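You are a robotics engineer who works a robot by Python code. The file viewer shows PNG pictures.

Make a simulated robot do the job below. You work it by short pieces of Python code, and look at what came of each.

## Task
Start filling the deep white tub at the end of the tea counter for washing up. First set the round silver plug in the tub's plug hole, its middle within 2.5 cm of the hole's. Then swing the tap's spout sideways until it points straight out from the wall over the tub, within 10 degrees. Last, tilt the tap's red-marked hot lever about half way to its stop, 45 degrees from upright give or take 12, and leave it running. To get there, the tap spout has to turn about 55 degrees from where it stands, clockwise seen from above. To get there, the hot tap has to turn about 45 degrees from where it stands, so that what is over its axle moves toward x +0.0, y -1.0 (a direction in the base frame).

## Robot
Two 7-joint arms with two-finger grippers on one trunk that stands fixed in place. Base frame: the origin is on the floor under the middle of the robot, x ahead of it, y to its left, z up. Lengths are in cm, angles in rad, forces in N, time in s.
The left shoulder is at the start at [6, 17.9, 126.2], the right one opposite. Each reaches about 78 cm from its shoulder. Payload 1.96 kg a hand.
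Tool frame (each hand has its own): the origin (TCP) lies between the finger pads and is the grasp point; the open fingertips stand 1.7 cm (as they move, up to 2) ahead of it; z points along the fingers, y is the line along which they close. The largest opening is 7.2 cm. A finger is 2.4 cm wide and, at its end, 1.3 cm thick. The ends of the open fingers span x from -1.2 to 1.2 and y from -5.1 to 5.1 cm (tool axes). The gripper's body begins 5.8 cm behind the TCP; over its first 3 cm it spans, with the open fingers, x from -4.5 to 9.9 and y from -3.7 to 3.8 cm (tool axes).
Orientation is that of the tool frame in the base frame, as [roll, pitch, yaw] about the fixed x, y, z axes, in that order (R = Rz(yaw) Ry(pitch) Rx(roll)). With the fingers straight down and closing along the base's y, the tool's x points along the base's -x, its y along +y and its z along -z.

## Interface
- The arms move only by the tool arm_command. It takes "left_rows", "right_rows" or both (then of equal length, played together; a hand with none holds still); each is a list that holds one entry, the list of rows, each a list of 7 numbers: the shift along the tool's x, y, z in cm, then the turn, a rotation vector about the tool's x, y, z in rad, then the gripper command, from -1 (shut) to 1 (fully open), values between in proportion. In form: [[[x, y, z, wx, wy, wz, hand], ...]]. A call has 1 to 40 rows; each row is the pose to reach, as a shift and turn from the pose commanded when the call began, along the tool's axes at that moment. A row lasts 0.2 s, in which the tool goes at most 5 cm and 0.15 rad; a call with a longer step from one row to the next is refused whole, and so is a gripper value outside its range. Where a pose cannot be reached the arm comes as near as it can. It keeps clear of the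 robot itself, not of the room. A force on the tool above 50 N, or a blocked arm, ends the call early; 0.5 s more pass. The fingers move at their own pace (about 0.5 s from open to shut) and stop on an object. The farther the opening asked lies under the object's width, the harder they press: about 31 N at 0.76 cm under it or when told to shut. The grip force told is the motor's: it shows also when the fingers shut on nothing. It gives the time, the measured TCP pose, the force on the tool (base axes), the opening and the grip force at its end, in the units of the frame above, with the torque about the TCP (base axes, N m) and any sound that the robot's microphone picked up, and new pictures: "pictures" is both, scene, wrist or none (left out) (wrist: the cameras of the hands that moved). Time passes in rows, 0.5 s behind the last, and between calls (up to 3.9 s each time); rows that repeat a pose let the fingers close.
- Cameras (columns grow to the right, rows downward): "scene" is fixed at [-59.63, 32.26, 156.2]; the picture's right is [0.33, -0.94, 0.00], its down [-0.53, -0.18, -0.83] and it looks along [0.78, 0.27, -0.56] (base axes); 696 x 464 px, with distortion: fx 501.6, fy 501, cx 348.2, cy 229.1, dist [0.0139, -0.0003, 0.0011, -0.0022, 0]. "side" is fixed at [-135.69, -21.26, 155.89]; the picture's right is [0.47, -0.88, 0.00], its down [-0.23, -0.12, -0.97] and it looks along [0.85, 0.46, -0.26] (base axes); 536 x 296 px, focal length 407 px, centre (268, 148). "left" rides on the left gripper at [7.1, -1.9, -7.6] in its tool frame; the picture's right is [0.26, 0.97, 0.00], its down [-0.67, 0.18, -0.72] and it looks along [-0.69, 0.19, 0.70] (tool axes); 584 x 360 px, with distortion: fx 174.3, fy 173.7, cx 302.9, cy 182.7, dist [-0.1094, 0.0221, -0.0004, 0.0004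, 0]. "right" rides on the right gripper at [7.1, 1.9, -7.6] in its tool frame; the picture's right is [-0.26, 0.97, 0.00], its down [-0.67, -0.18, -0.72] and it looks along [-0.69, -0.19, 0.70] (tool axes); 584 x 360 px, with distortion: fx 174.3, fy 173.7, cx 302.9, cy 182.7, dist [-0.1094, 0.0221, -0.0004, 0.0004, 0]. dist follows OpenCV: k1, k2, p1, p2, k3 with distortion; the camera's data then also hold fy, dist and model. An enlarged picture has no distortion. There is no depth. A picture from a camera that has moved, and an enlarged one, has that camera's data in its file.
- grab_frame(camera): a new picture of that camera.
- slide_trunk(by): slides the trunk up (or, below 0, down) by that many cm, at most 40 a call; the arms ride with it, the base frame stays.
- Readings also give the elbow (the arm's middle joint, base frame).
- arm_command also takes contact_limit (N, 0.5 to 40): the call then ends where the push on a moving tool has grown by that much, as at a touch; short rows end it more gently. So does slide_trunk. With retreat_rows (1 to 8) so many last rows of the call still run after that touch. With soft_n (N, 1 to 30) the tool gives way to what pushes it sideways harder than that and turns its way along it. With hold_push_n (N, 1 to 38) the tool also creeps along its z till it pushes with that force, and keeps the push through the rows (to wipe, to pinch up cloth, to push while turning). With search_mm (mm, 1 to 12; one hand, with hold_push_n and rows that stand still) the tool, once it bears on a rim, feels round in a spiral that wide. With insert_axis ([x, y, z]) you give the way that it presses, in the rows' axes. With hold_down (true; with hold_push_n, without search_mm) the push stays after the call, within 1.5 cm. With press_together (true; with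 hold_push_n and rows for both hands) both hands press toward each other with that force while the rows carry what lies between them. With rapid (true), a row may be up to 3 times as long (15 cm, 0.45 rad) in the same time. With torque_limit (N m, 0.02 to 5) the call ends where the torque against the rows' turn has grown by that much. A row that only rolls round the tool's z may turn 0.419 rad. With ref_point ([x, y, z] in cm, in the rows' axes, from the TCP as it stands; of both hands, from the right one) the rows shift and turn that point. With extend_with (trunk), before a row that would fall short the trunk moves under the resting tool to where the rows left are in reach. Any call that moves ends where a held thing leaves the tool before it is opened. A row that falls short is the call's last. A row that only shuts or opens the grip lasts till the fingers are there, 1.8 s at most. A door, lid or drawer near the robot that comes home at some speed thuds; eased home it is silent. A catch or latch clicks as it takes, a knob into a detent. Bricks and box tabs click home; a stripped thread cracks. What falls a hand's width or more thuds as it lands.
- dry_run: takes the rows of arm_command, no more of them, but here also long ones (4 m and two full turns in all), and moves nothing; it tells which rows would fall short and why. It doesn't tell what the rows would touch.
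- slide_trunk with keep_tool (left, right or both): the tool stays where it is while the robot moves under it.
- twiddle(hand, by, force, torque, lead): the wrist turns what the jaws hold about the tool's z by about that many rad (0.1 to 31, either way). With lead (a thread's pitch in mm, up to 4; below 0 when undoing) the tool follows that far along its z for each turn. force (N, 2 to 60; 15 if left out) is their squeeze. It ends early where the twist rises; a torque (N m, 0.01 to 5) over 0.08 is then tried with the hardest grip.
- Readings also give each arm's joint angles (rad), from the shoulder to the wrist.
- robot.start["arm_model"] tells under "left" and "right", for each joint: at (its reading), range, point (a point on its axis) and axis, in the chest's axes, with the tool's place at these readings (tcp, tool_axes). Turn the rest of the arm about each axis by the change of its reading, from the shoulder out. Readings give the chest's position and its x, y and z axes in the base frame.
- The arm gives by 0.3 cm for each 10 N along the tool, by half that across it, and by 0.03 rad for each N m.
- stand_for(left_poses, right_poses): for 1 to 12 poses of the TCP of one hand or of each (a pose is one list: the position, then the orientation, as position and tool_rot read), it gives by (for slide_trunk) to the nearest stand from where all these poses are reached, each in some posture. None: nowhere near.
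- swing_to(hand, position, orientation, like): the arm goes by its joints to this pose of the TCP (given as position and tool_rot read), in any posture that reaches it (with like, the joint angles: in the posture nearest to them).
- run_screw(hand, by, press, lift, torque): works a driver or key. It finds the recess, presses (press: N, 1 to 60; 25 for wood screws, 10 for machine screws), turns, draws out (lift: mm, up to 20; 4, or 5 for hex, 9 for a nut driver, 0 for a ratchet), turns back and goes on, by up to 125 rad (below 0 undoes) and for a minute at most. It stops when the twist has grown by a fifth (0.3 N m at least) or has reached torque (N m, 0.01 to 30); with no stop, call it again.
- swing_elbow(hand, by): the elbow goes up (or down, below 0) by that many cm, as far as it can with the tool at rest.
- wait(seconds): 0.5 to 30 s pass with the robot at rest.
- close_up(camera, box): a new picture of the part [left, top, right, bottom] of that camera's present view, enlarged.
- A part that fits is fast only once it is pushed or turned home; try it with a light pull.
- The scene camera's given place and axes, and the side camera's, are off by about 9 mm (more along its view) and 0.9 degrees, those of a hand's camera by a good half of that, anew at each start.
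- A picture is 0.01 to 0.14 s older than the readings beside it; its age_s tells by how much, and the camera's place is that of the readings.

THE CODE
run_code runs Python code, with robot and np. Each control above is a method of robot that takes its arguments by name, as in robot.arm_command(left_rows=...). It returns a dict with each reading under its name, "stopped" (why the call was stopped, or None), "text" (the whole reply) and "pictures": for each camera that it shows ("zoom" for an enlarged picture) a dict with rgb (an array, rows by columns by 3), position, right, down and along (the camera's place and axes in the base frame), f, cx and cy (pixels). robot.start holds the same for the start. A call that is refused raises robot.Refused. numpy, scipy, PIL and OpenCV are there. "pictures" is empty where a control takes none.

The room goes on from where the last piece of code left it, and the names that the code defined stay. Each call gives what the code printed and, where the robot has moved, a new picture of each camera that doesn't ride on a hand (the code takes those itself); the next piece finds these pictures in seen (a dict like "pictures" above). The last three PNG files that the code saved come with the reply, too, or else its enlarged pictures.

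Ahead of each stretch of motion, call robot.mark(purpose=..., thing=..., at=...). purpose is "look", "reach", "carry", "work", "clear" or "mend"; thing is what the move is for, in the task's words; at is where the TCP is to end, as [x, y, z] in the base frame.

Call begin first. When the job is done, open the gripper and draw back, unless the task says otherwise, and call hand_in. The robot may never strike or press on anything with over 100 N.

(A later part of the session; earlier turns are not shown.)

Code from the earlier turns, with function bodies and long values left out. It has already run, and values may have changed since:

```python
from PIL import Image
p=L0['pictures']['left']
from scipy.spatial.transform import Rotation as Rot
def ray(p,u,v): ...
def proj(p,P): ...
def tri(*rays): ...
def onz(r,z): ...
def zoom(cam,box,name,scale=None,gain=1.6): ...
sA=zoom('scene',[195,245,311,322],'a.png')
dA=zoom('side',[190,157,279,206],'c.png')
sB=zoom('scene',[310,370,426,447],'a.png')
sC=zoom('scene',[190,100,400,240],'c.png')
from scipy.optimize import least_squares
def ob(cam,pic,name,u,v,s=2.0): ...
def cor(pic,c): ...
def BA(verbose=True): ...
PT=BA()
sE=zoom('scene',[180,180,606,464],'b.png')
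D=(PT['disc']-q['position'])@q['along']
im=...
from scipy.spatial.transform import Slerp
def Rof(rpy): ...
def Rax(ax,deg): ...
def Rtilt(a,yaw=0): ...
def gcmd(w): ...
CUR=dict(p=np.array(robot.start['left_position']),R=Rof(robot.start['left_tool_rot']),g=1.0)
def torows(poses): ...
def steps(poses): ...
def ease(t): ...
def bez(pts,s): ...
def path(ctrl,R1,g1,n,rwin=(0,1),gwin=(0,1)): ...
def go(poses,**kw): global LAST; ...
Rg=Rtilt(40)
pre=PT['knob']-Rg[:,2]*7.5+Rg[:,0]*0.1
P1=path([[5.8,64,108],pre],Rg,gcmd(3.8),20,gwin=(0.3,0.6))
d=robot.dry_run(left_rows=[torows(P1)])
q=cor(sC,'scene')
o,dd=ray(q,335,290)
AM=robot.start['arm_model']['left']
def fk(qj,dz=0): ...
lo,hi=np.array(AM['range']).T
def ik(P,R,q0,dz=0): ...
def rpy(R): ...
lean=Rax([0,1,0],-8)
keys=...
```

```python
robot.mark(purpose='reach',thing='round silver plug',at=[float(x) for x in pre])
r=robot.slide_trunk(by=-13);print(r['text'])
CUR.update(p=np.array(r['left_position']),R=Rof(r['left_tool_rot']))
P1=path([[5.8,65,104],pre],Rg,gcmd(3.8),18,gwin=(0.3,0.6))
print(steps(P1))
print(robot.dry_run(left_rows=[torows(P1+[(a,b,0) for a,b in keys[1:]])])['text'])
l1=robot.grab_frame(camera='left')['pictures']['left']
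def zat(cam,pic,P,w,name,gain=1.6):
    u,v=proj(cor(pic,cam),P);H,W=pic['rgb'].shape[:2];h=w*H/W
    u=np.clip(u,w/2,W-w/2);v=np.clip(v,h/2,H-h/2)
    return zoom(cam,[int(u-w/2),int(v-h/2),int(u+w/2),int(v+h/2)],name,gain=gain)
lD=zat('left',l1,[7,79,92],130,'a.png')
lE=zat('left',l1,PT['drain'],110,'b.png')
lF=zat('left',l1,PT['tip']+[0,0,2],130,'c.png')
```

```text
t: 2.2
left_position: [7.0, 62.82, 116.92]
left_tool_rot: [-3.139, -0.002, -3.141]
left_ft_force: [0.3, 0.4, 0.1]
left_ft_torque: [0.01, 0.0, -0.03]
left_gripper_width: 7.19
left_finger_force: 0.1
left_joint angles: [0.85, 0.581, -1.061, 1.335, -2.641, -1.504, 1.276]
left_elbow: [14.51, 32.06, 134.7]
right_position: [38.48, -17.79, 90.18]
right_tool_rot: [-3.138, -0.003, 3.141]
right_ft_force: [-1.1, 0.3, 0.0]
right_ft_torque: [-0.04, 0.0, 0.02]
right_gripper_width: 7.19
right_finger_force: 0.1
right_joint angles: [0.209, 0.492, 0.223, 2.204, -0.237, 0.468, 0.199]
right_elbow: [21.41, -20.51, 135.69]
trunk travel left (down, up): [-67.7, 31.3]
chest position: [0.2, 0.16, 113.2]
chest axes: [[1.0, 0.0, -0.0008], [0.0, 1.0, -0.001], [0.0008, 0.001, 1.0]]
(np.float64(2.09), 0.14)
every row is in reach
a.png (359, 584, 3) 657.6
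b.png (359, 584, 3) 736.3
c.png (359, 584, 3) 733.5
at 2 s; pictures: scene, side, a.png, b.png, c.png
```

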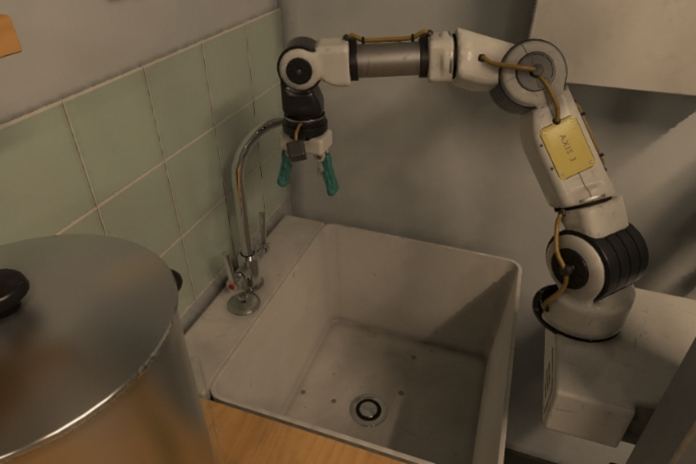

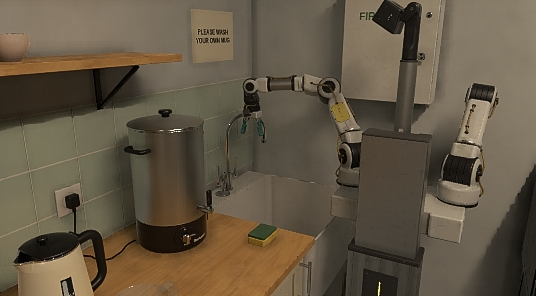

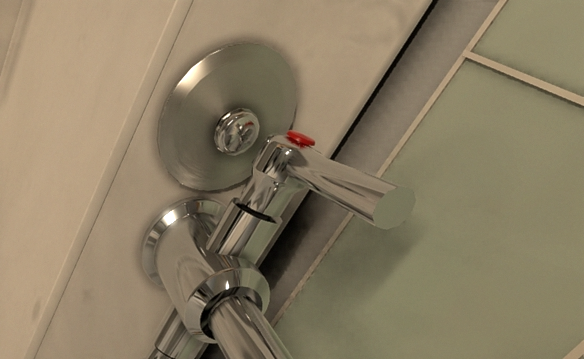

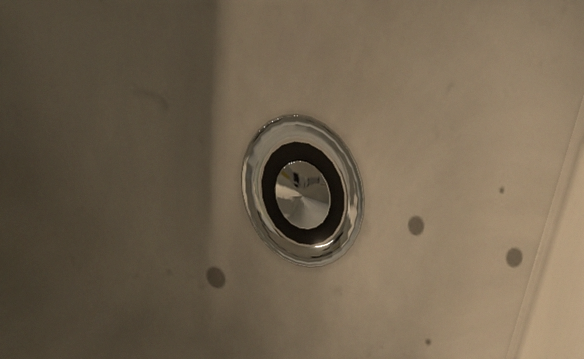

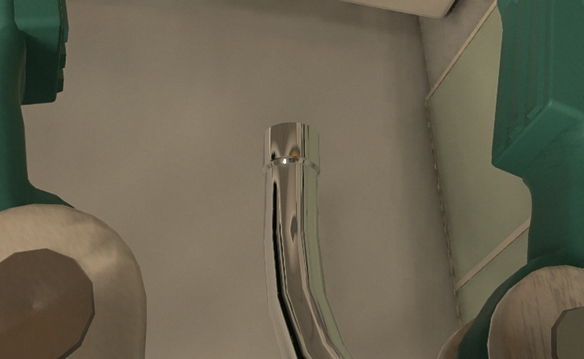

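```python
ob('left',lD,'red',301,137,1.5);ob('left',lD,'ltop',394,209,1.5);ob('left',lD,'knob',237,132,1.5);ob('left',lD,'disc',228,116,2);ob('left',lD,'collar',232,315,4)
ob('left',lE,'drain',303,192,1.5);ob('left',lE,'sp1',215.5,277.5,1);ob('left',lE,'sp2',416,225.5,1);ob('left',lF,'tip',292,134,3)
PT=BA()
pre=PT['knob']-Rg[:,2]*7.5+Rg[:,0]*0.1
P1=path([[5.8,65,104],pre],Rg,gcmd(3.8),18,gwin=(0.3,0.6))
robot.mark(purpose='reach',thing='round silver plug',at=[float(x) for x in pre])
r=go(P1)
def lshow(name='a.png',gain=1.7):
    l=robot.grab_frame(camera='left')['pictures']['left']
    Image.fromarray(np.clip(l['rgb']*gain,0,255).astype(np.uint8)).resize((1168,720),Image.LANCZOS).save(name);return l
l2=lshow()
lG=zat('left',l2,PT['knob'],150,'b.png')
dG=zoom('side',[190,150,279,206],'c.png')
```

```text
scene [ 0.17  0.09 -0.41] [-0.32 -0.25 -0.47]
side [-0.55  0.1  -0.32] [ 0.05  0.2  -0.4 ]
left [ 0.7  -0.13 -0.2 ] [-0.05 -0.09  0.18]
collar [11.59 78.99 94.29] +- [0.39 0.32 0.35] [('scene', 0.2), ('left', 0.8), ('side', 0.3), ('left', 0.8)]
ctop [19.27 79.09 99.48] +- [0.42 0.32 0.36] [('scene', 0.1), ('left', 0.3), ('side', 0.4)]
disc [ 5.29 77.5  86.25] +- [0.35 0.3  0.37] [('scene', 0.1), ('left', 0.8), ('side', 0.6), ('left', 1.1)]
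drain [11.05 51.59 55.89] +- [0.41 0.29 0.66] [('scene', 0.2), ('left', 0.4), ('left', 0.4)]
fL [  6.96  67.36 128.22] +- [0.23 0.19 0.18] [('scene', 0.0), ('side', 0.1)]
fR [  7.02  58.39 128.25] +- [0.23 0.19 0.18] [('scene', 0.3), ('side', 0.2)]
knob [ 5.45 77.46 88.14] +- [0.35 0.3  0.36] [('scene', 0.3), ('left', 0.3), ('side', 0.4), ('left', 0.5)]
lcorner [38.79 83.62 86.05] +- [0.72 0.48 0.58] [('scene', 0.3), ('left', 0.4), ('side', 0.3)]
ltop [ 4.4  79.24 99.34] +- [0.34 0.28 0.29] [('scene', 0.8), ('left', 0.9), ('side', 0.7), ('left', 0.4)]
red [ 4.44 79.11 90.97] +- [0.34 0.29 0.33] [('scene', 0.3), ('left', 0.6), ('side', 0.8), ('left', 0.8)]
sp1 [18.24 45.59 55.91] +- [0.44 0.29 0.69] [('scene', 0.0), ('left', 0.6), ('left', 0.6)]
sp2 [10.84 60.14 55.66] +- [0.4  0.3  0.66] [('scene', 0.6), ('left', 0.7), ('left', 0.8)]
tip [ 26.74  68.09 106.42] +- [0.57 0.3  0.38] [('scene', 0.1), ('left', 0.3), ('side', 0.3), ('left', 0.2)]
t: 6.7
left_position: [5.44, 72.51, 94.06]
left_tool_rot: [3.141, 0.701, -1.575]
left_ft_force: [0.0, -0.6, -0.2]
left_ft_torque: [0.01, -0.03, 0.0]
left_gripper_width: 3.8
left_finger_force: 0.1
left_joint angles: [0.969, 0.923, -0.785, 1.759, -1.237, -0.438, 1.658]
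left_elbow: [16.98, 38.59, 127.48]
right_position: [38.48, -17.78, 90.14]
right_tool_rot: [-3.136, -0.003, 3.141]
right_ft_force: [-0.4, 0.7, 0.2]
right_ft_torque: [0.0, -0.02, 0.01]
right_gripper_width: 7.19
right_finger_force: 0.0
right_joint angles: [0.209, 0.494, 0.222, 2.204, -0.237, 0.468, 0.199]
right_elbow: [21.83, -20.24, 135.38]
left joints allow a turn about the tool's z of: [5.585, -4.712]
trunk travel left (down, up): [-67.7, 31.3]
chest position: [0.21, 0.19, 113.19]
chest axes: [[1.0, 0.0, -0.0009], [0.0, 1.0, -0.0013], [0.0009, 0.0013, 1.0]]
err [-0.01 -0.06  0.24] [ 0.16  0.03 -0.22]
b.png (359, 584, 3) 625.0
c.png (296, 536, 3) 2149.3
at 7 s; pictures: scene, side, a.png, b.png, c.png
```

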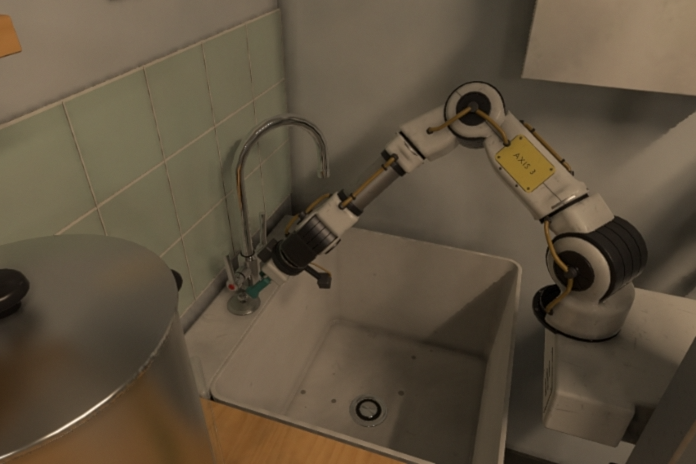

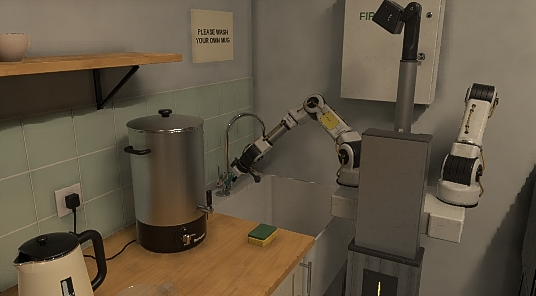

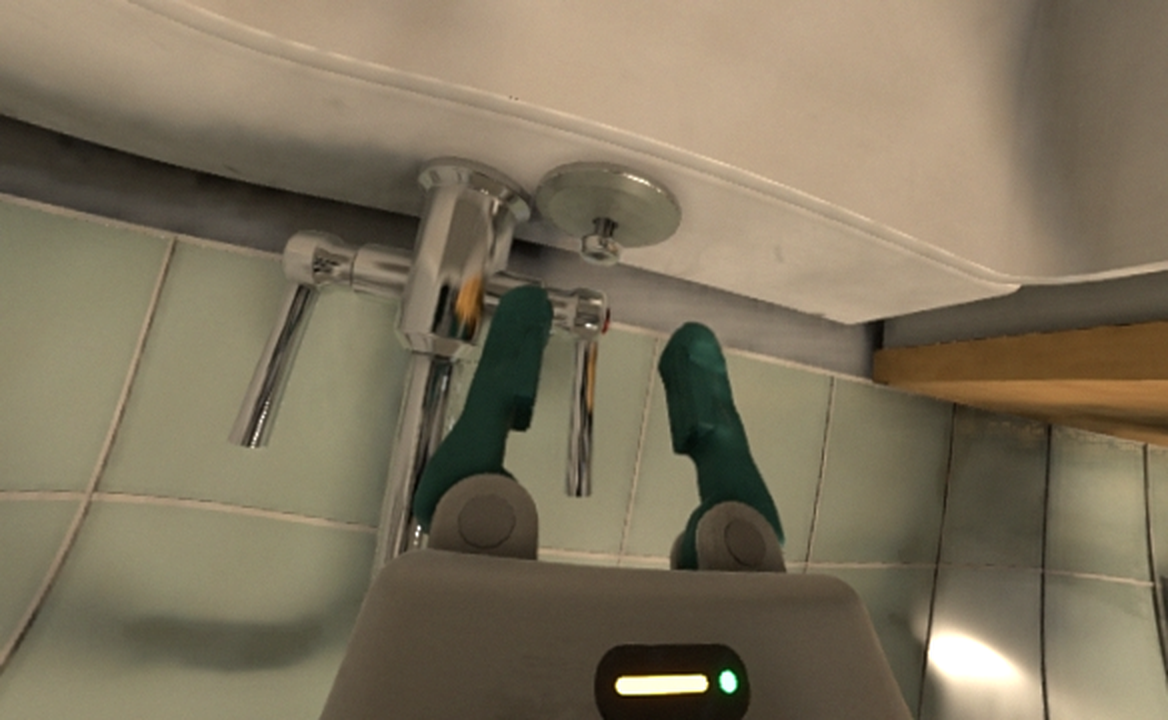

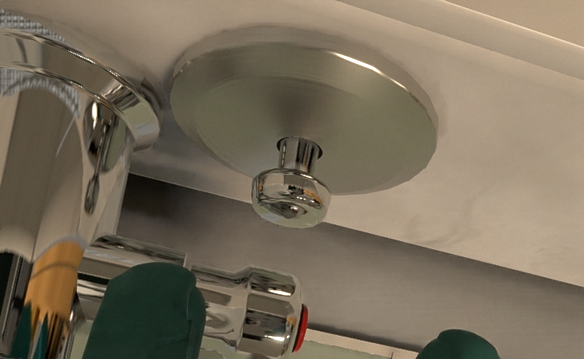

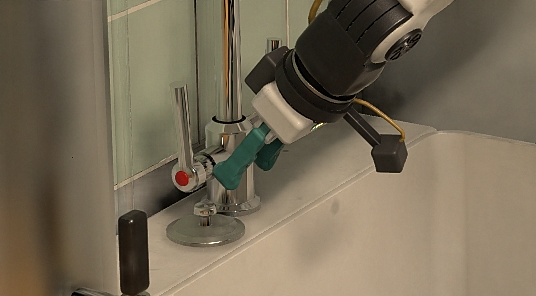

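```python
ob('left',lG,'knob',290,198,2);ob('left',lG,'disc',303,118,4);ob('left',lG,'red',301,330,3);ob('left',l2,'ltop',579/2-.25,493/2-.25,1);ob('left',l2,'ctop',248/2-.25,442/2-.25,1)
PT=BA()
sG=zoom('scene',[205,235,321,312],'a.png',gain=2)
dG=zoom('side',[200,155,289,204],'b.png',gain=2)
im=Image.open('b.png').crop((60,20,400,280)).resize((1360,1040),Image.BICUBIC);im.save('b.png')
lH=zoom('left',[230,125,390,240],'c.png',gain=2.5)
Pm=np.array(LAST['left_position']);Rm=Rof(LAST['left_tool_rot'])
print('knob in tool',Rm.T@(PT['knob']-Pm))
for y in(-1.9,1.9):
  for z in (0,1,2): print(y,z,proj(cor(lH,'left'),Pm+Rm@[0,y,z]).round(0),(proj(cor(dG,'side'),Pm+Rm@[0,y,z])-[60,20])*4)
```

```text
scene [ 0.14  0.09 -0.32] [-0.34 -0.34 -0.36]
side [-0.54  0.11 -0.24] [ 0.05  0.17 -0.29]
left [ 0.64 -0.26 -0.08] [ 0.05 -0.18  0.2 ]
collar [11.57 78.97 94.39] +- [0.19 0.18 0.25] [('scene', 0.3), ('left', 0.7), ('side', 0.3), ('left', 0.7)]
ctop [19.23 79.06 99.56] +- [0.15 0.14 0.2 ] [('scene', 0.1), ('left', 0.3), ('side', 0.4), ('left', 0.1)]
disc [ 5.38 77.58 86.17] +- [0.11 0.14 0.22] [('scene', 0.6), ('left', 0.7), ('side', 1.1), ('left', 1.7), ('left', 1.5)]
drain [11.02 51.67 55.96] +- [0.19 0.16 0.53] [('scene', 0.3), ('left', 0.4), ('left', 0.6)]
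fL [  6.98  67.34 128.25] +- [0.23 0.17 0.17] [('scene', 0.1), ('side', 0.2)]
fR [  7.03  58.38 128.27] +- [0.23 0.16 0.17] [('scene', 0.3), ('side', 0.1)]
knob [ 5.47 77.48 88.27] +- [0.1  0.13 0.2 ] [('scene', 0.2), ('left', 0.4), ('side', 0.5), ('left', 0.9), ('left', 0.5)]
lcorner [38.74 83.57 86.15] +- [0.56 0.38 0.5 ] [('scene', 0.3), ('left', 0.3), ('side', 0.3)]
ltop [ 4.38 79.19 99.47] +- [0.11 0.11 0.18] [('scene', 0.8), ('left', 1.2), ('side', 0.6), ('left', 0.4), ('left', 1.1)]
red [ 4.43 79.09 91.11] +- [0.11 0.13 0.2 ] [('scene', 0.5), ('left', 1.1), ('side', 0.7), ('left', 1.0), ('left', 0.7)]
sp1 [18.17 45.67 56.  ] +- [0.23 0.17 0.57] [('scene', 0.0), ('left', 0.7), ('left', 0.7)]
sp2 [10.84 60.21 55.72] +- [0.17 0.17 0.52] [('scene', 0.7), ('left', 0.8), ('left', 0.9)]
tip [ 26.64  68.06 106.47] +- [0.45 0.22 0.34] [('scene', 0.3), ('left', 0.2), ('side', 0.2), ('left', 0.2)]
a.png (460, 696, 3) 2992.6
b.png (296, 536, 3) 2448.9
c.png (359, 584, 3) 521.8
knob in tool [-0.05855298 -0.00897459  7.6312528 ]
-1.9 0 [160. 167.] [579.12353932 476.29675609]
-1.9 1 [167. 133.] [550.5999985  509.40943388]
-1.9 2 [174. 103.] [522.23360221 542.33968425]
1.9 0 [349. 203.] [464.39723911 538.47655616]
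1.9 1 [344. 169.] [435.68140358 572.01214078]
1.9 2 [340. 138.] [407.12661993 605.3596421 ]
at 7 s; pictures: a.png, b.png, c.png
```

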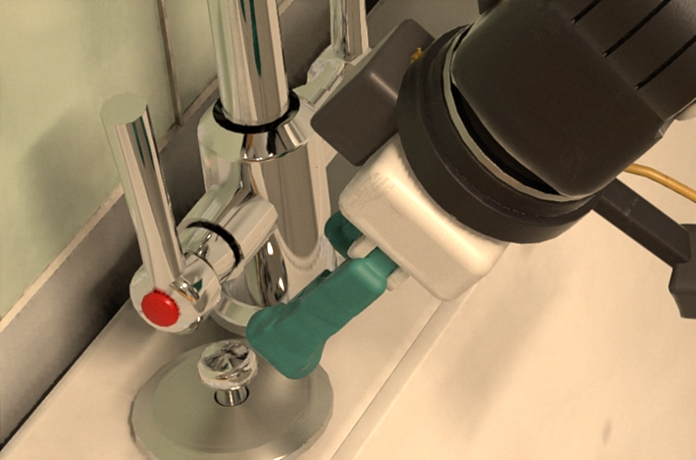

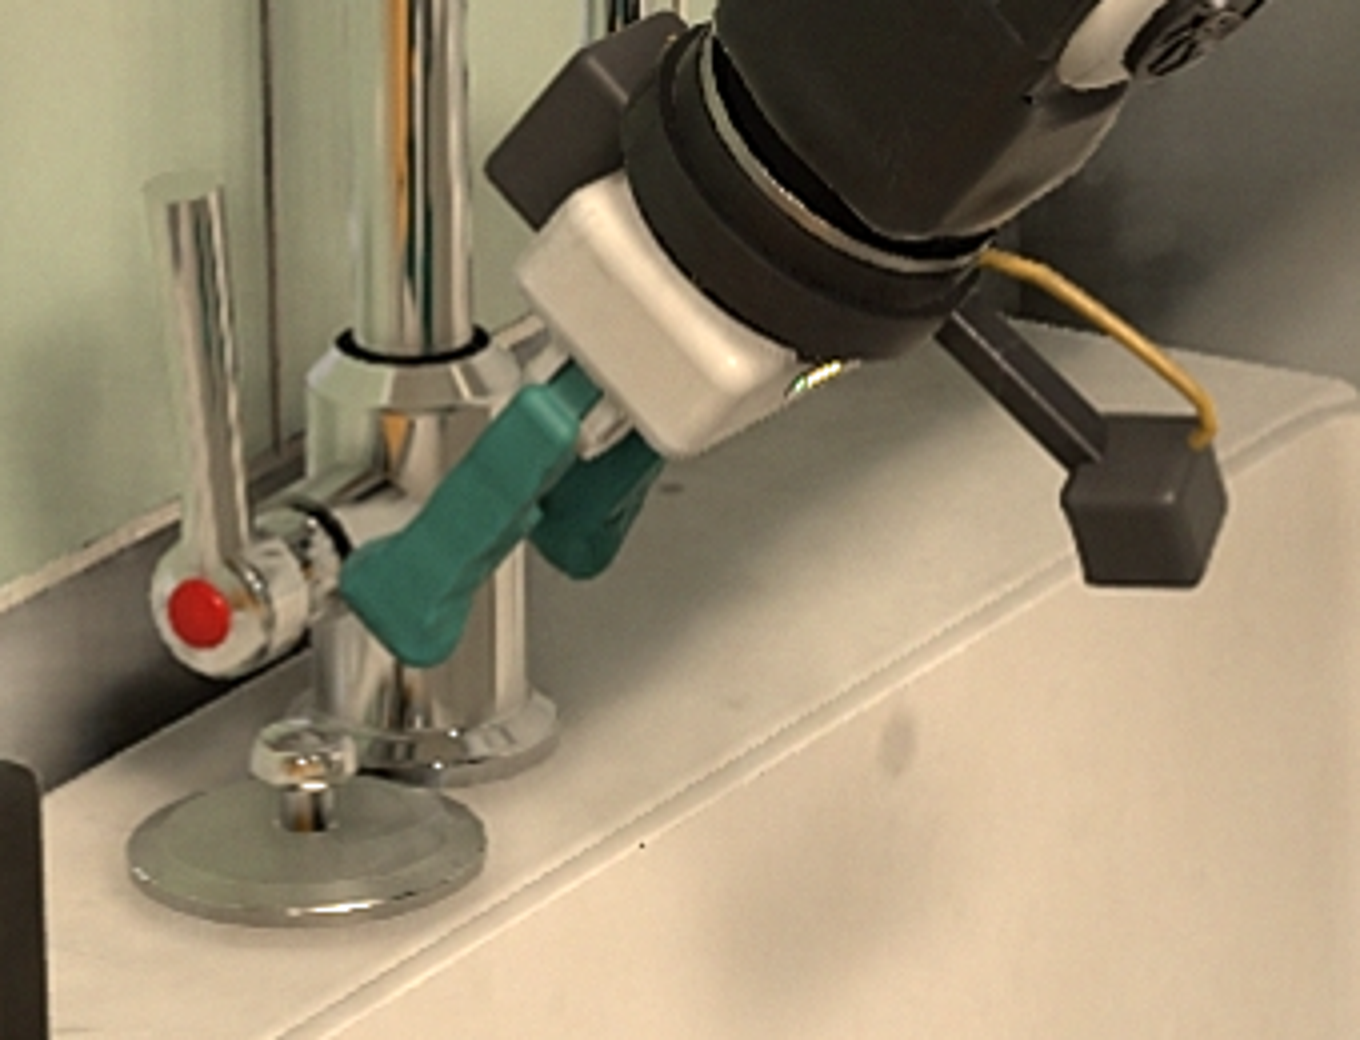

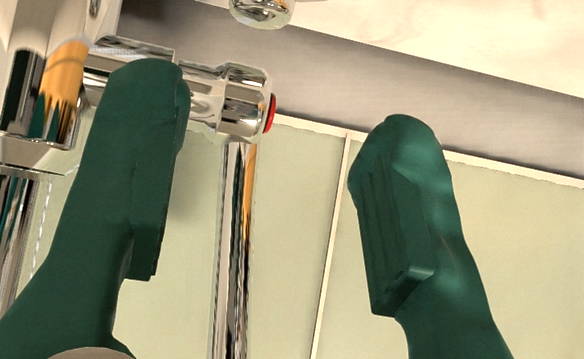

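```python
tgt=CUR['p']+CUR['R']@[0.0,0,6.65]
robot.mark(purpose='reach',thing='round silver plug',at=[float(x) for x in tgt])
poses=[(CUR['p']+(tgt-CUR['p'])*s,CUR['R'],CUR['g']) for s in np.linspace(0,1,15)[1:]]
r=go(poses,contact_limit=5)
l3=lshow()
lI=zat('left',l3,PT['knob'],200,'b.png',gain=2.2)
sG=zoom('scene',[205,245,321,322],'c.png',gain=2)
```

```text
t: 10.0
left_position: [5.4, 76.81, 88.94]
left_tool_rot: [3.141, 0.701, -1.574]
left_ft_force: [-0.3, 0.1, -0.5]
left_ft_torque: [-0.04, 0.0, 0.01]
left_gripper_width: 3.8
left_finger_force: 0.0
left_joint angles: [1.086, 1.136, -0.707, 1.492, -1.243, -0.412, 1.742]
left_elbow: [15.89, 41.44, 122.17]
right_position: [38.48, -17.78, 90.14]
right_tool_rot: [-3.136, -0.003, 3.141]
right_ft_force: [-0.1, 0.3, 0.7]
right_ft_torque: [-0.05, -0.01, 0.0]
right_gripper_width: 7.19
right_finger_force: 0.0
right_joint angles: [0.211, 0.494, 0.222, 2.204, -0.237, 0.468, 0.197]
right_elbow: [21.83, -20.24, 135.38]
left joints allow a turn about the tool's z of: [5.585, -4.887]
trunk travel left (down, up): [-67.7, 31.3]
chest position: [0.21, 0.21, 113.19]
chest axes: [[1.0, 0.0, -0.0008], [0.0, 1.0, -0.0015], [0.0008, 0.0015, 1.0]]
err [-0.05 -0.03  0.21] [ 0.16  0.03 -0.16]
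b.png (359, 584, 3) 476.7
c.png (460, 696, 3) 2992.6
at 10 s; pictures: scene, side, a.png, b.png, c.png
```

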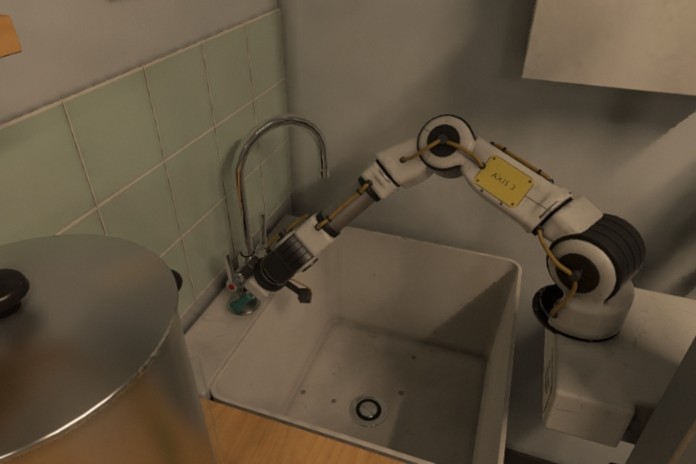

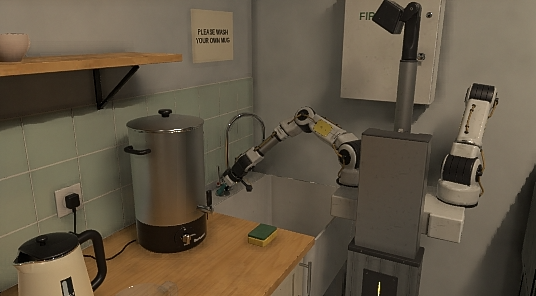

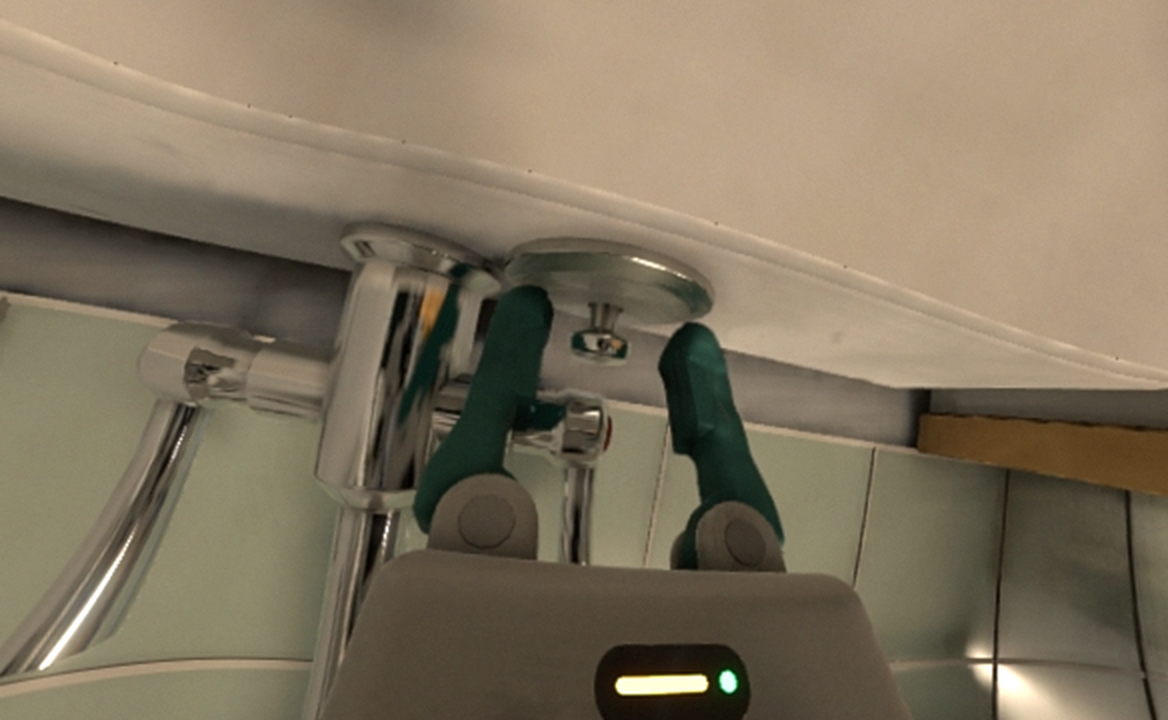

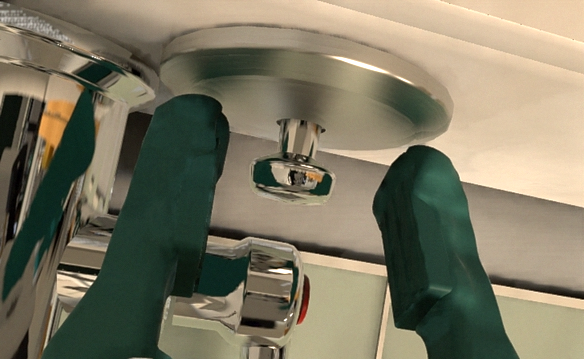

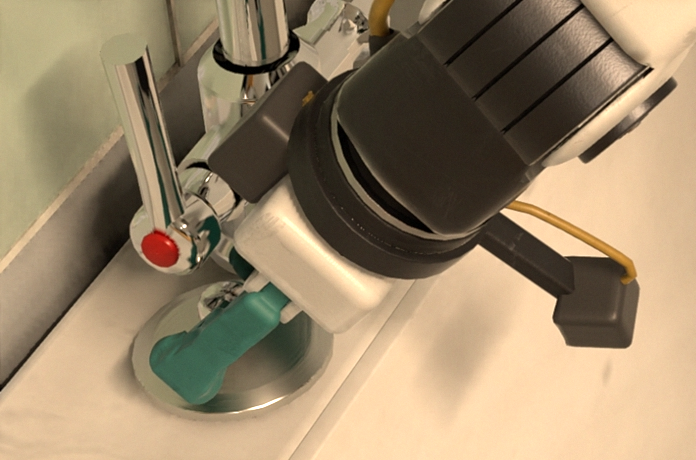

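```python
ob('left',lI,'knob',293,179,2)
r=go([(CUR['p'],CUR['R'],g) for g in (gcmd(2.4),-1.0)])
l4=lshow()
lJ=zat('left',l4,PT['knob'],200,'b.png',gain=2.2)
dG=zoom('side',[200,160,289,209],'c.png',gain=2)
```

```text
t: 11.2
left_position: [5.43, 76.81, 88.91]
left_tool_rot: [3.139, 0.701, -1.575]
left_ft_force: [-0.6, 0.9, -0.9]
left_mean force: [-0.11, 0.26, 0.07]
left_ft_torque: [0.02, 0.02, -0.03]
left_gripper_width: 2.03
left_finger_force: 30.9
left_joint angles: [1.086, 1.136, -0.707, 1.492, -1.246, -0.41, 1.745]
left_elbow: [15.99, 41.75, 122.45]
right_position: [38.48, -17.77, 90.14]
right_tool_rot: [-3.136, -0.003, 3.141]
right_ft_force: [0.4, 0.5, -0.8]
right_mean force: [0.17, -0.11, 0.03]
right_ft_torque: [0.02, 0.02, 0.0]
right_gripper_width: 7.19
right_finger_force: 0.1
right_joint angles: [0.211, 0.494, 0.222, 2.204, -0.237, 0.468, 0.197]
right_elbow: [21.83, -20.24, 135.38]
left joints allow a turn about the tool's z of: [5.585, -4.887]
trunk travel left (down, up): [-67.7, 31.3]
chest position: [0.21, 0.21, 113.19]
chest axes: [[1.0, 0.0, -0.0008], [0.0, 1.0, -0.0015], [0.0008, 0.0015, 1.0]]
err [-0.02 -0.03  0.18] [ 0.16  0.11 -0.15]
b.png (359, 584, 3) 480.7
c.png (296, 536, 3) 2448.9
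at 11 s; pictures: scene, side, a.png, b.png, c.png
```

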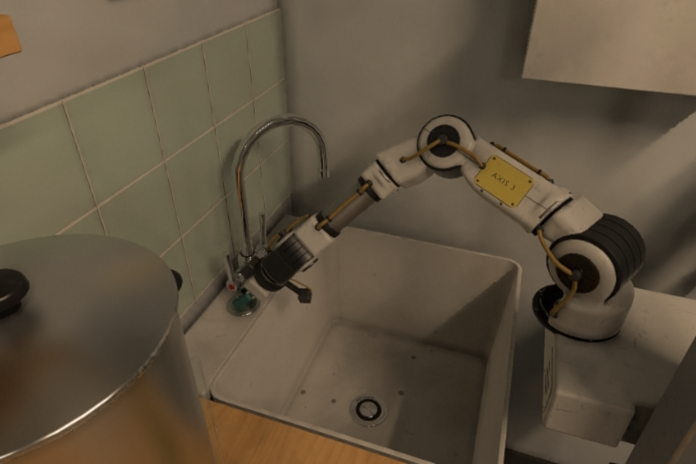

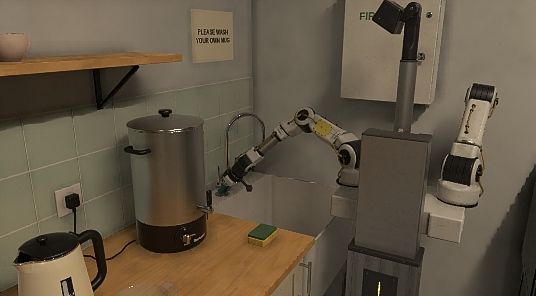

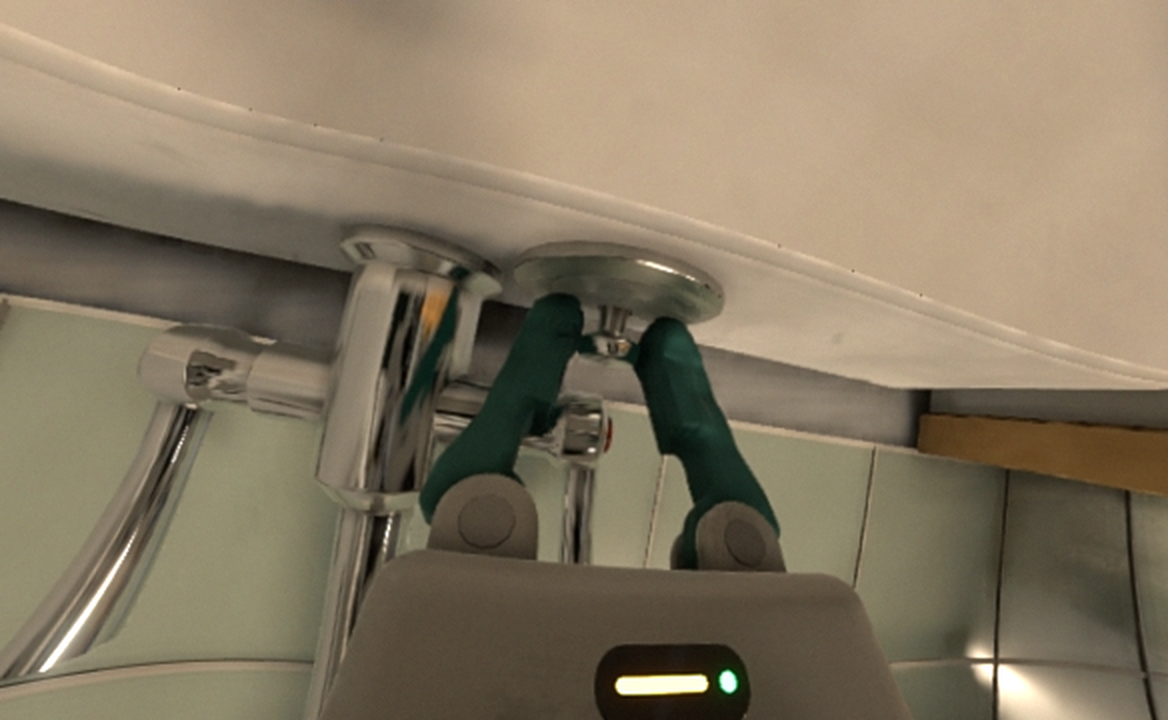

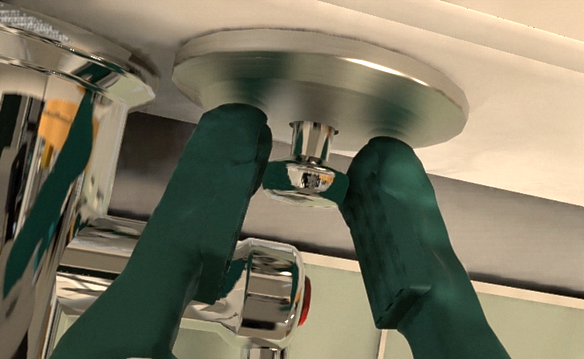

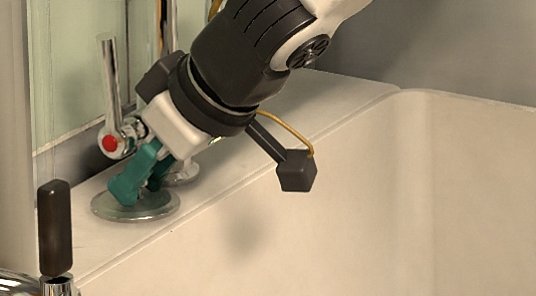

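```python
PT=BA(False);print(PT['knob'],PT['drain'])
off=np.array([-0.2,PT['knob'][1]-76.81,0])
above=np.array([PT['drain'][0]-off[0],PT['drain'][1]-off[1],65.5])
P2=path([[5.2,71.5,95],[10,54,95],[above[0],above[1],82],above],Rg,-1.0,22)
print(steps(P2));print(np.array([a for a,_,_ in P2]).round(1))
d=robot.dry_run(left_rows=[torows(P2)])['text'];print(d)
ok=all(a[2]>89.5 for a,_,_ in P2 if 66<a[1]<75.5)
if ok and 'every row' in d:
    robot.mark(purpose='carry',thing='round silver plug',at=[float(above[0]),float(above[1]),59.0])
    r=go(P2)
    l5=lshow()
    lK=zat('left',l5,PT['drain'],200,'b.png',gain=2)
    sH=zoom('scene',[300,340,440,440],'c.png',gain=2)
```

```text
[ 5.45572101 77.53900369 88.19859857] [10.99989796 51.6868908  55.88499846]
(np.float64(3.11), 0.0)
[[ 5.4 76.7 88.9]
 [ 5.4 76.3 89.3]
 [ 5.5 75.6 89.9]
 [ 5.6 74.5 90.6]
 [ 5.8 73.  91.3]
 [ 6.1 71.1 91.9]
 [ 6.5 68.9 92.3]
 [ 7.  66.4 92.3]
 [ 7.6 63.8 91.8]
 [ 8.3 61.3 90.9]
 [ 8.9 58.9 89.5]
 [ 9.5 56.7 87.6]
 [10.  54.9 85.2]
 [10.4 53.5 82.5]
 [10.7 52.5 79.6]
 [10.9 51.8 76.6]
 [11.1 51.4 73.7]
 [11.1 51.1 71.1]
 [11.2 51.  68.8]
 [11.2 51.  67. ]
 [11.2 51.  65.9]
 [11.2 51.  65.5]]
every row is in reach
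t: 15.9
left_position: [11.17, 50.85, 65.52]
left_tool_rot: [3.138, 0.699, -1.576]
left_ft_force: [-0.1, -0.1, -0.7]
left_ft_torque: [0.01, 0.0, -0.05]
left_gripper_width: 2.03
left_finger_force: 30.8
left_joint angles: [0.473, 1.758, -0.497, 1.908, 0.241, -0.805, 1.068]
left_elbow: [28.37, 31.14, 105.37]
right_position: [38.5, -17.79, 90.13]
right_tool_rot: [-3.138, -0.003, 3.141]
right_ft_force: [-0.5, 0.0, -0.3]
right_ft_torque: [0.0, 0.0, -0.05]
right_gripper_width: 7.19
right_finger_force: 0.0
right_joint angles: [0.209, 0.49, 0.223, 2.206, -0.237, 0.468, 0.199]
right_elbow: [21.51, -20.55, 135.41]
left joints allow a turn about the tool's z of: [0.873, -3.84]
trunk travel left (down, up): [-67.7, 31.3]
chest position: [0.13, 0.05, 113.21]
chest axes: [[1.0, 0.0, -0.0013], [0.0, 1.0, -0.0008], [0.0013, 0.0008, 1.0]]
err [-0.03 -0.11  0.02] [ 0.05  0.16 -0.17]
b.png (359, 584, 3) 417.9
c.png (460, 696, 3) 2316.2
at 16 s; pictures: scene, side, a.png, b.png, c.png
```

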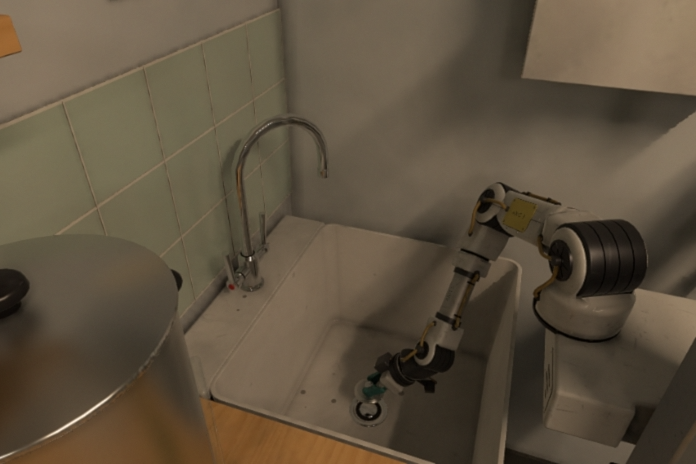

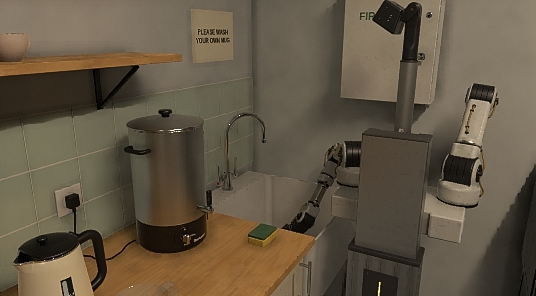

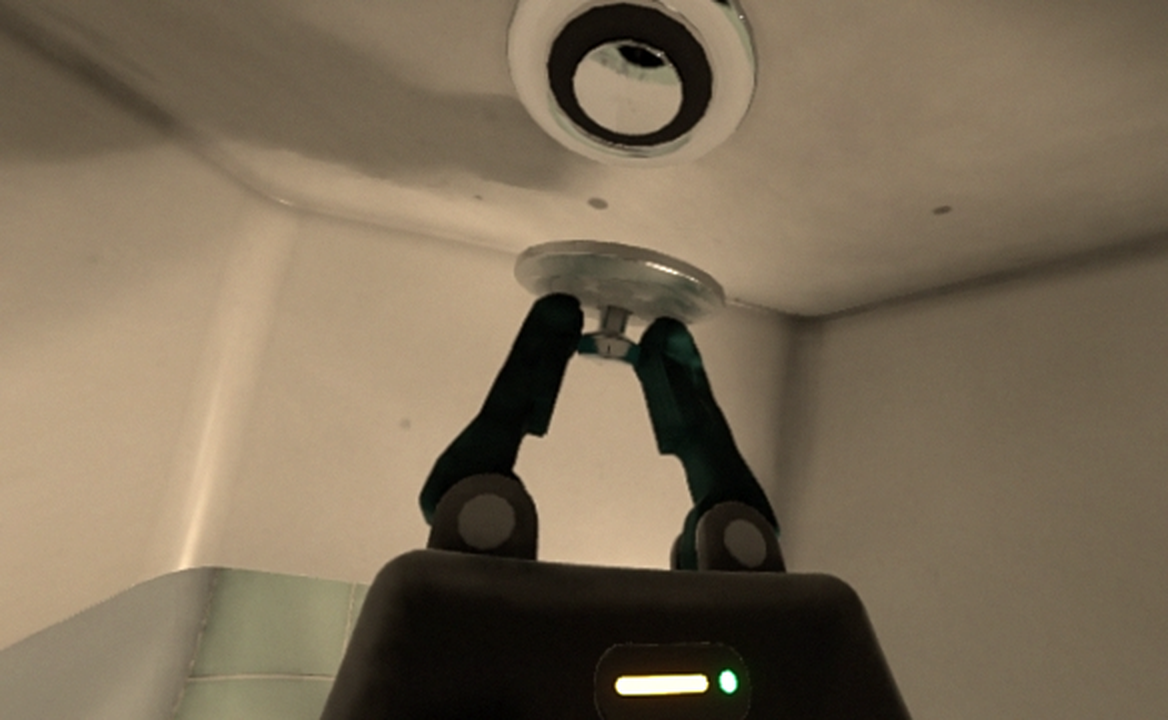

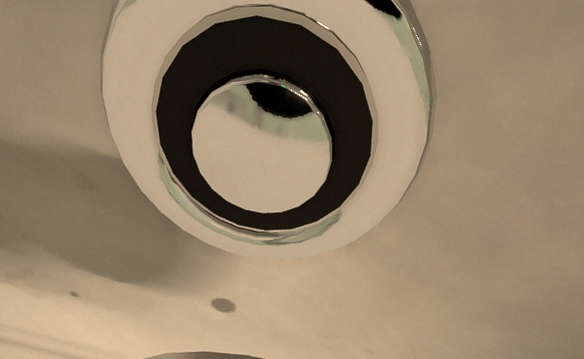

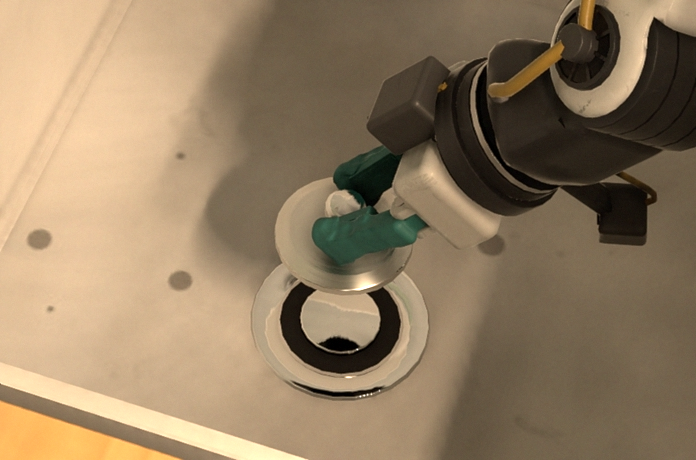

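```python
ob('left',lK,'sp2',223,305,1)
PT=BA(False);print(PT['sp2'],PT['sp1'],PT['drain'],PT['knob'])
def circ(pts):
    pts=np.array(pts);A=np.c_[2*pts[:,:2],np.ones(len(pts))];s=np.linalg.lstsq(A,(pts[:,:2]**2).sum(1),rcond=None)[0]
    return s[:2].round(2),np.sqrt(s[2]+s[:2]@s[:2]).round(2)
for z in (55.5,55.8,56.1):
    print(z,circ([onz(ray(cor(lK,'left'),*uv),z) for uv in [(260,16),(157,115),(372,130),(275,231),(190,200),(345,200),(183,48),(335,52)]]),
      circ([onz(ray(cor(sB,'scene'),*uv),z) for uv in [(272,238),(428,240),(350,171),(350,306)]]))
print('plug',tri(ray(cor(sH,'scene'),345,206),ray(cor(l5,'left'),610/2-.25,346/2-.25)))
qj=np.array(LAST['left_joint angles']);qj,e=ik(np.array([11.2,51,58.8]),Rg,qj,-13);print(fk(qj,-13)[2].round(1))
```

```text
[11.43118071 60.51231643 54.93784185] [18.95048845 45.87443672 55.15693278] [11.62248281 51.88444941 55.22025357] [ 5.46160757 77.64650554 88.17640911]
55.5 (array([11.98, 51.61]), np.float64(2.95)) (array([11.52, 51.85]), np.float64(3.07))
55.8 (array([12.01, 51.32]), np.float64(2.87)) (array([11.31, 51.79]), np.float64(3.06))
56.1 (array([12.04, 51.03]), np.float64(2.79)) (array([11.09, 51.73]), np.float64(3.05))
plug (array([11.06, 51.75, 64.8 ]), [0.12, 0.12])
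[[  6.   17.9 103.2]
 [  6.   17.9 113.2]
 [ 12.5  21.5 110. ]
 [ 25.9  30.8  99.8]
 [ 23.   34.4  90.3]
 [ 11.2  38.9  73.2]
 [ 11.2  43.4  67.8]]
at 16 s; pictures: none, as the robot has not moved
```

```python
tgt=np.array([CUR['p'][0]+0.8,CUR['p'][1]+0.15,57.9])
robot.mark(purpose='carry',thing='round silver plug',at=[float(tgt[0]),float(tgt[1]),58.3])
zs=list(np.arange(65.0,59.4,-0.5))+list(np.arange(59.2,57.85,-0.2))
poses=[]
for z in zs:
    s=ease(min(1,(65.5-z)/4.5));a=CUR['p']+(tgt-CUR['p'])*s;a[2]=z;poses.append((a,Rg,-1.0))
r=go(poses,contact_limit=3)
l6=lshow()
lL=zat('left',l6,PT['drain'],200,'b.png',gain=2)
sH=zoom('scene',[310,370,426,447],'c.png',gain=2)
```

```text
t: 20.1
left_position: [11.94, 51.06, 58.23]
left_tool_rot: [3.139, 0.699, -1.576]
left_ft_force: [-0.5, -0.1, -0.3]
left_ft_torque: [0.0, 0.0, 0.01]
left_gripper_width: 2.03
left_finger_force: 30.8
left_joint angles: [0.501, 1.984, -0.464, 1.576, 0.394, -0.703, 0.976]
left_elbow: [25.77, 30.43, 99.46]
right_position: [38.5, -17.79, 90.13]
right_tool_rot: [-3.138, -0.003, 3.141]
right_ft_force: [0.2, 0.3, 0.2]
right_ft_torque: [0.02, 0.01, 0.0]
right_gripper_width: 7.19
right_finger_force: 0.1
right_joint angles: [0.209, 0.49, 0.223, 2.206, -0.237, 0.468, 0.199]
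right_elbow: [21.51, -20.55, 135.41]
left joints allow a turn about the tool's z of: [0.0, -3.84]
trunk travel left (down, up): [-67.7, 31.3]
chest position: [0.13, 0.05, 113.21]
chest axes: [[1.0, 0.0, -0.0012], [0.0, 1.0, -0.0008], [0.0012, 0.0008, 1.0]]
err [-0.06 -0.05  0.23] [ 0.05  0.11 -0.2 ]
b.png (359, 584, 3) 472.4
c.png (460, 696, 3) 3011.7
at 20 s; pictures: scene, side, a.png, b.png, c.png
```

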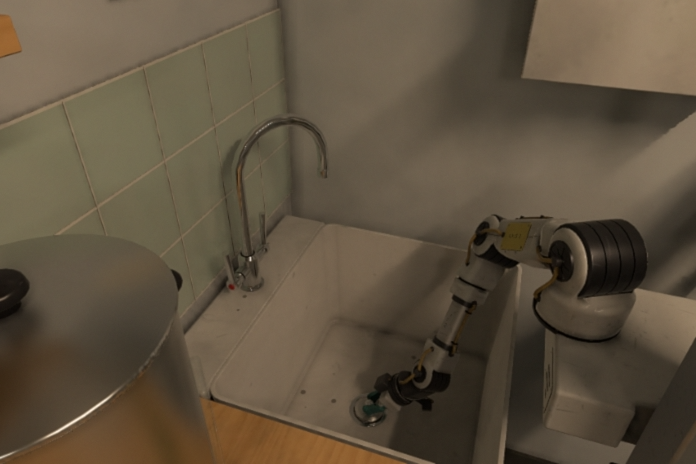

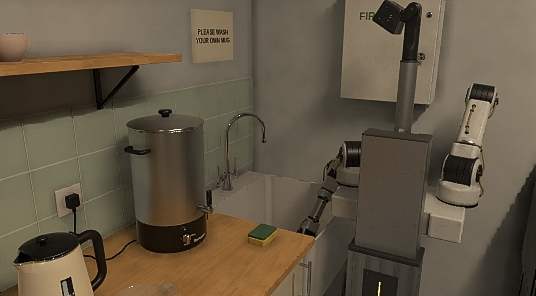

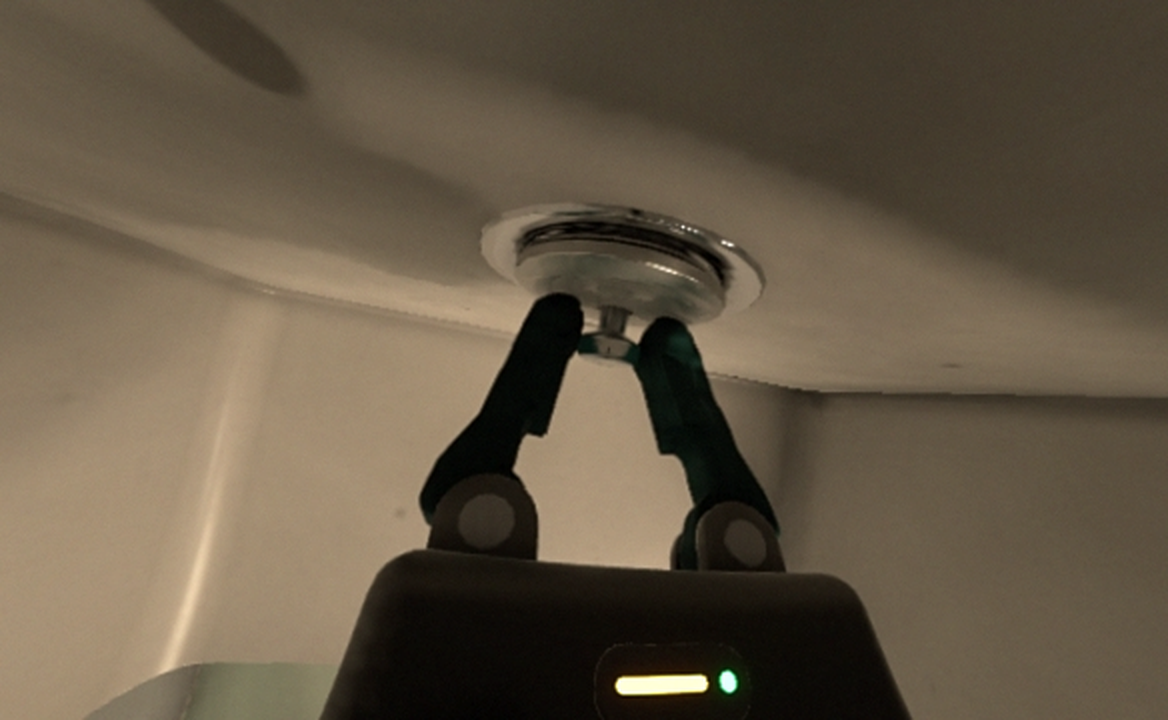

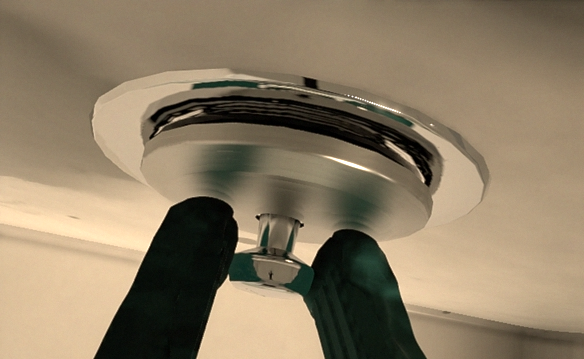

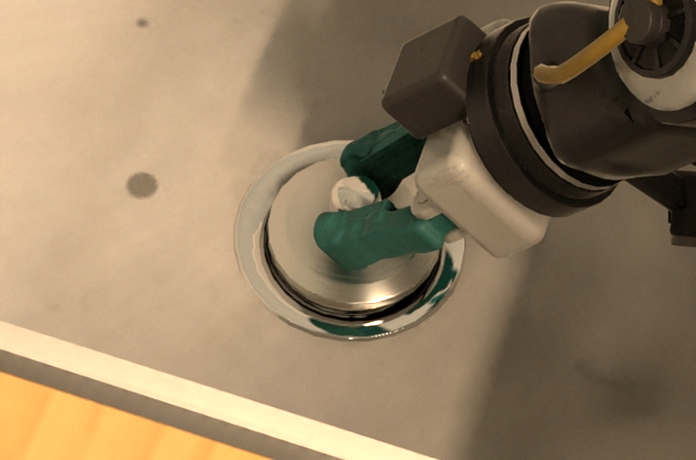

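```python
robot.mark(purpose='carry',thing='round silver plug',at=[float(CUR['p'][0]),float(CUR['p'][1]),57.7])
poses=[(CUR['p']+[0,0,-d],Rg,-1.0) for d in np.arange(0.12,1.1,0.12)]
r=go(poses,contact_limit=2.5)
lL=zat('left',l6,PT['drain'],200,'b.png',gain=2)
sH=zoom('scene',[310,370,426,447],'c.png',gain=2)
```

```text
t: 21.4
left_position: [11.93, 51.1, 57.83]
left_tool_rot: [3.139, 0.699, -1.576]
left_ft_force: [0.2, 0.8, 0.1]
left_ft_torque: [0.0, -0.01, -0.01]
left_gripper_width: 2.03
left_finger_force: 30.7
left_joint angles: [0.504, 1.993, -0.466, 1.564, 0.396, -0.7, 0.974]
left_elbow: [25.64, 30.51, 99.31]
right_position: [38.49, -17.8, 90.13]
right_tool_rot: [-3.138, -0.003, 3.141]
right_ft_force: [-0.2, 0.3, 0.4]
right_ft_torque: [0.01, -0.02, -0.01]
right_gripper_width: 7.19
right_finger_force: 0.0
right_joint angles: [0.209, 0.49, 0.223, 2.206, -0.237, 0.468, 0.199]
right_elbow: [21.51, -20.55, 135.41]
left joints allow a turn about the tool's z of: [0.0, -3.84]
trunk travel left (down, up): [-67.7, 31.3]
chest position: [0.13, 0.04, 113.21]
chest axes: [[1.0, 0.0, -0.0012], [0.0, 1.0, -0.0008], [0.0012, 0.0008, 1.0]]
stopped in row 4 (left hand): the force on the tool changed by as much as was asked; the commanded pose now lies on the row's line, as far along as the tool got
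err [-0.07 -0.01  0.91] [ 0.05  0.11 -0.2 ]
b.png (359, 584, 3) 472.4
c.png (460, 696, 3) 3011.7
at 21 s; pictures: scene, side, b.png, c.png
```

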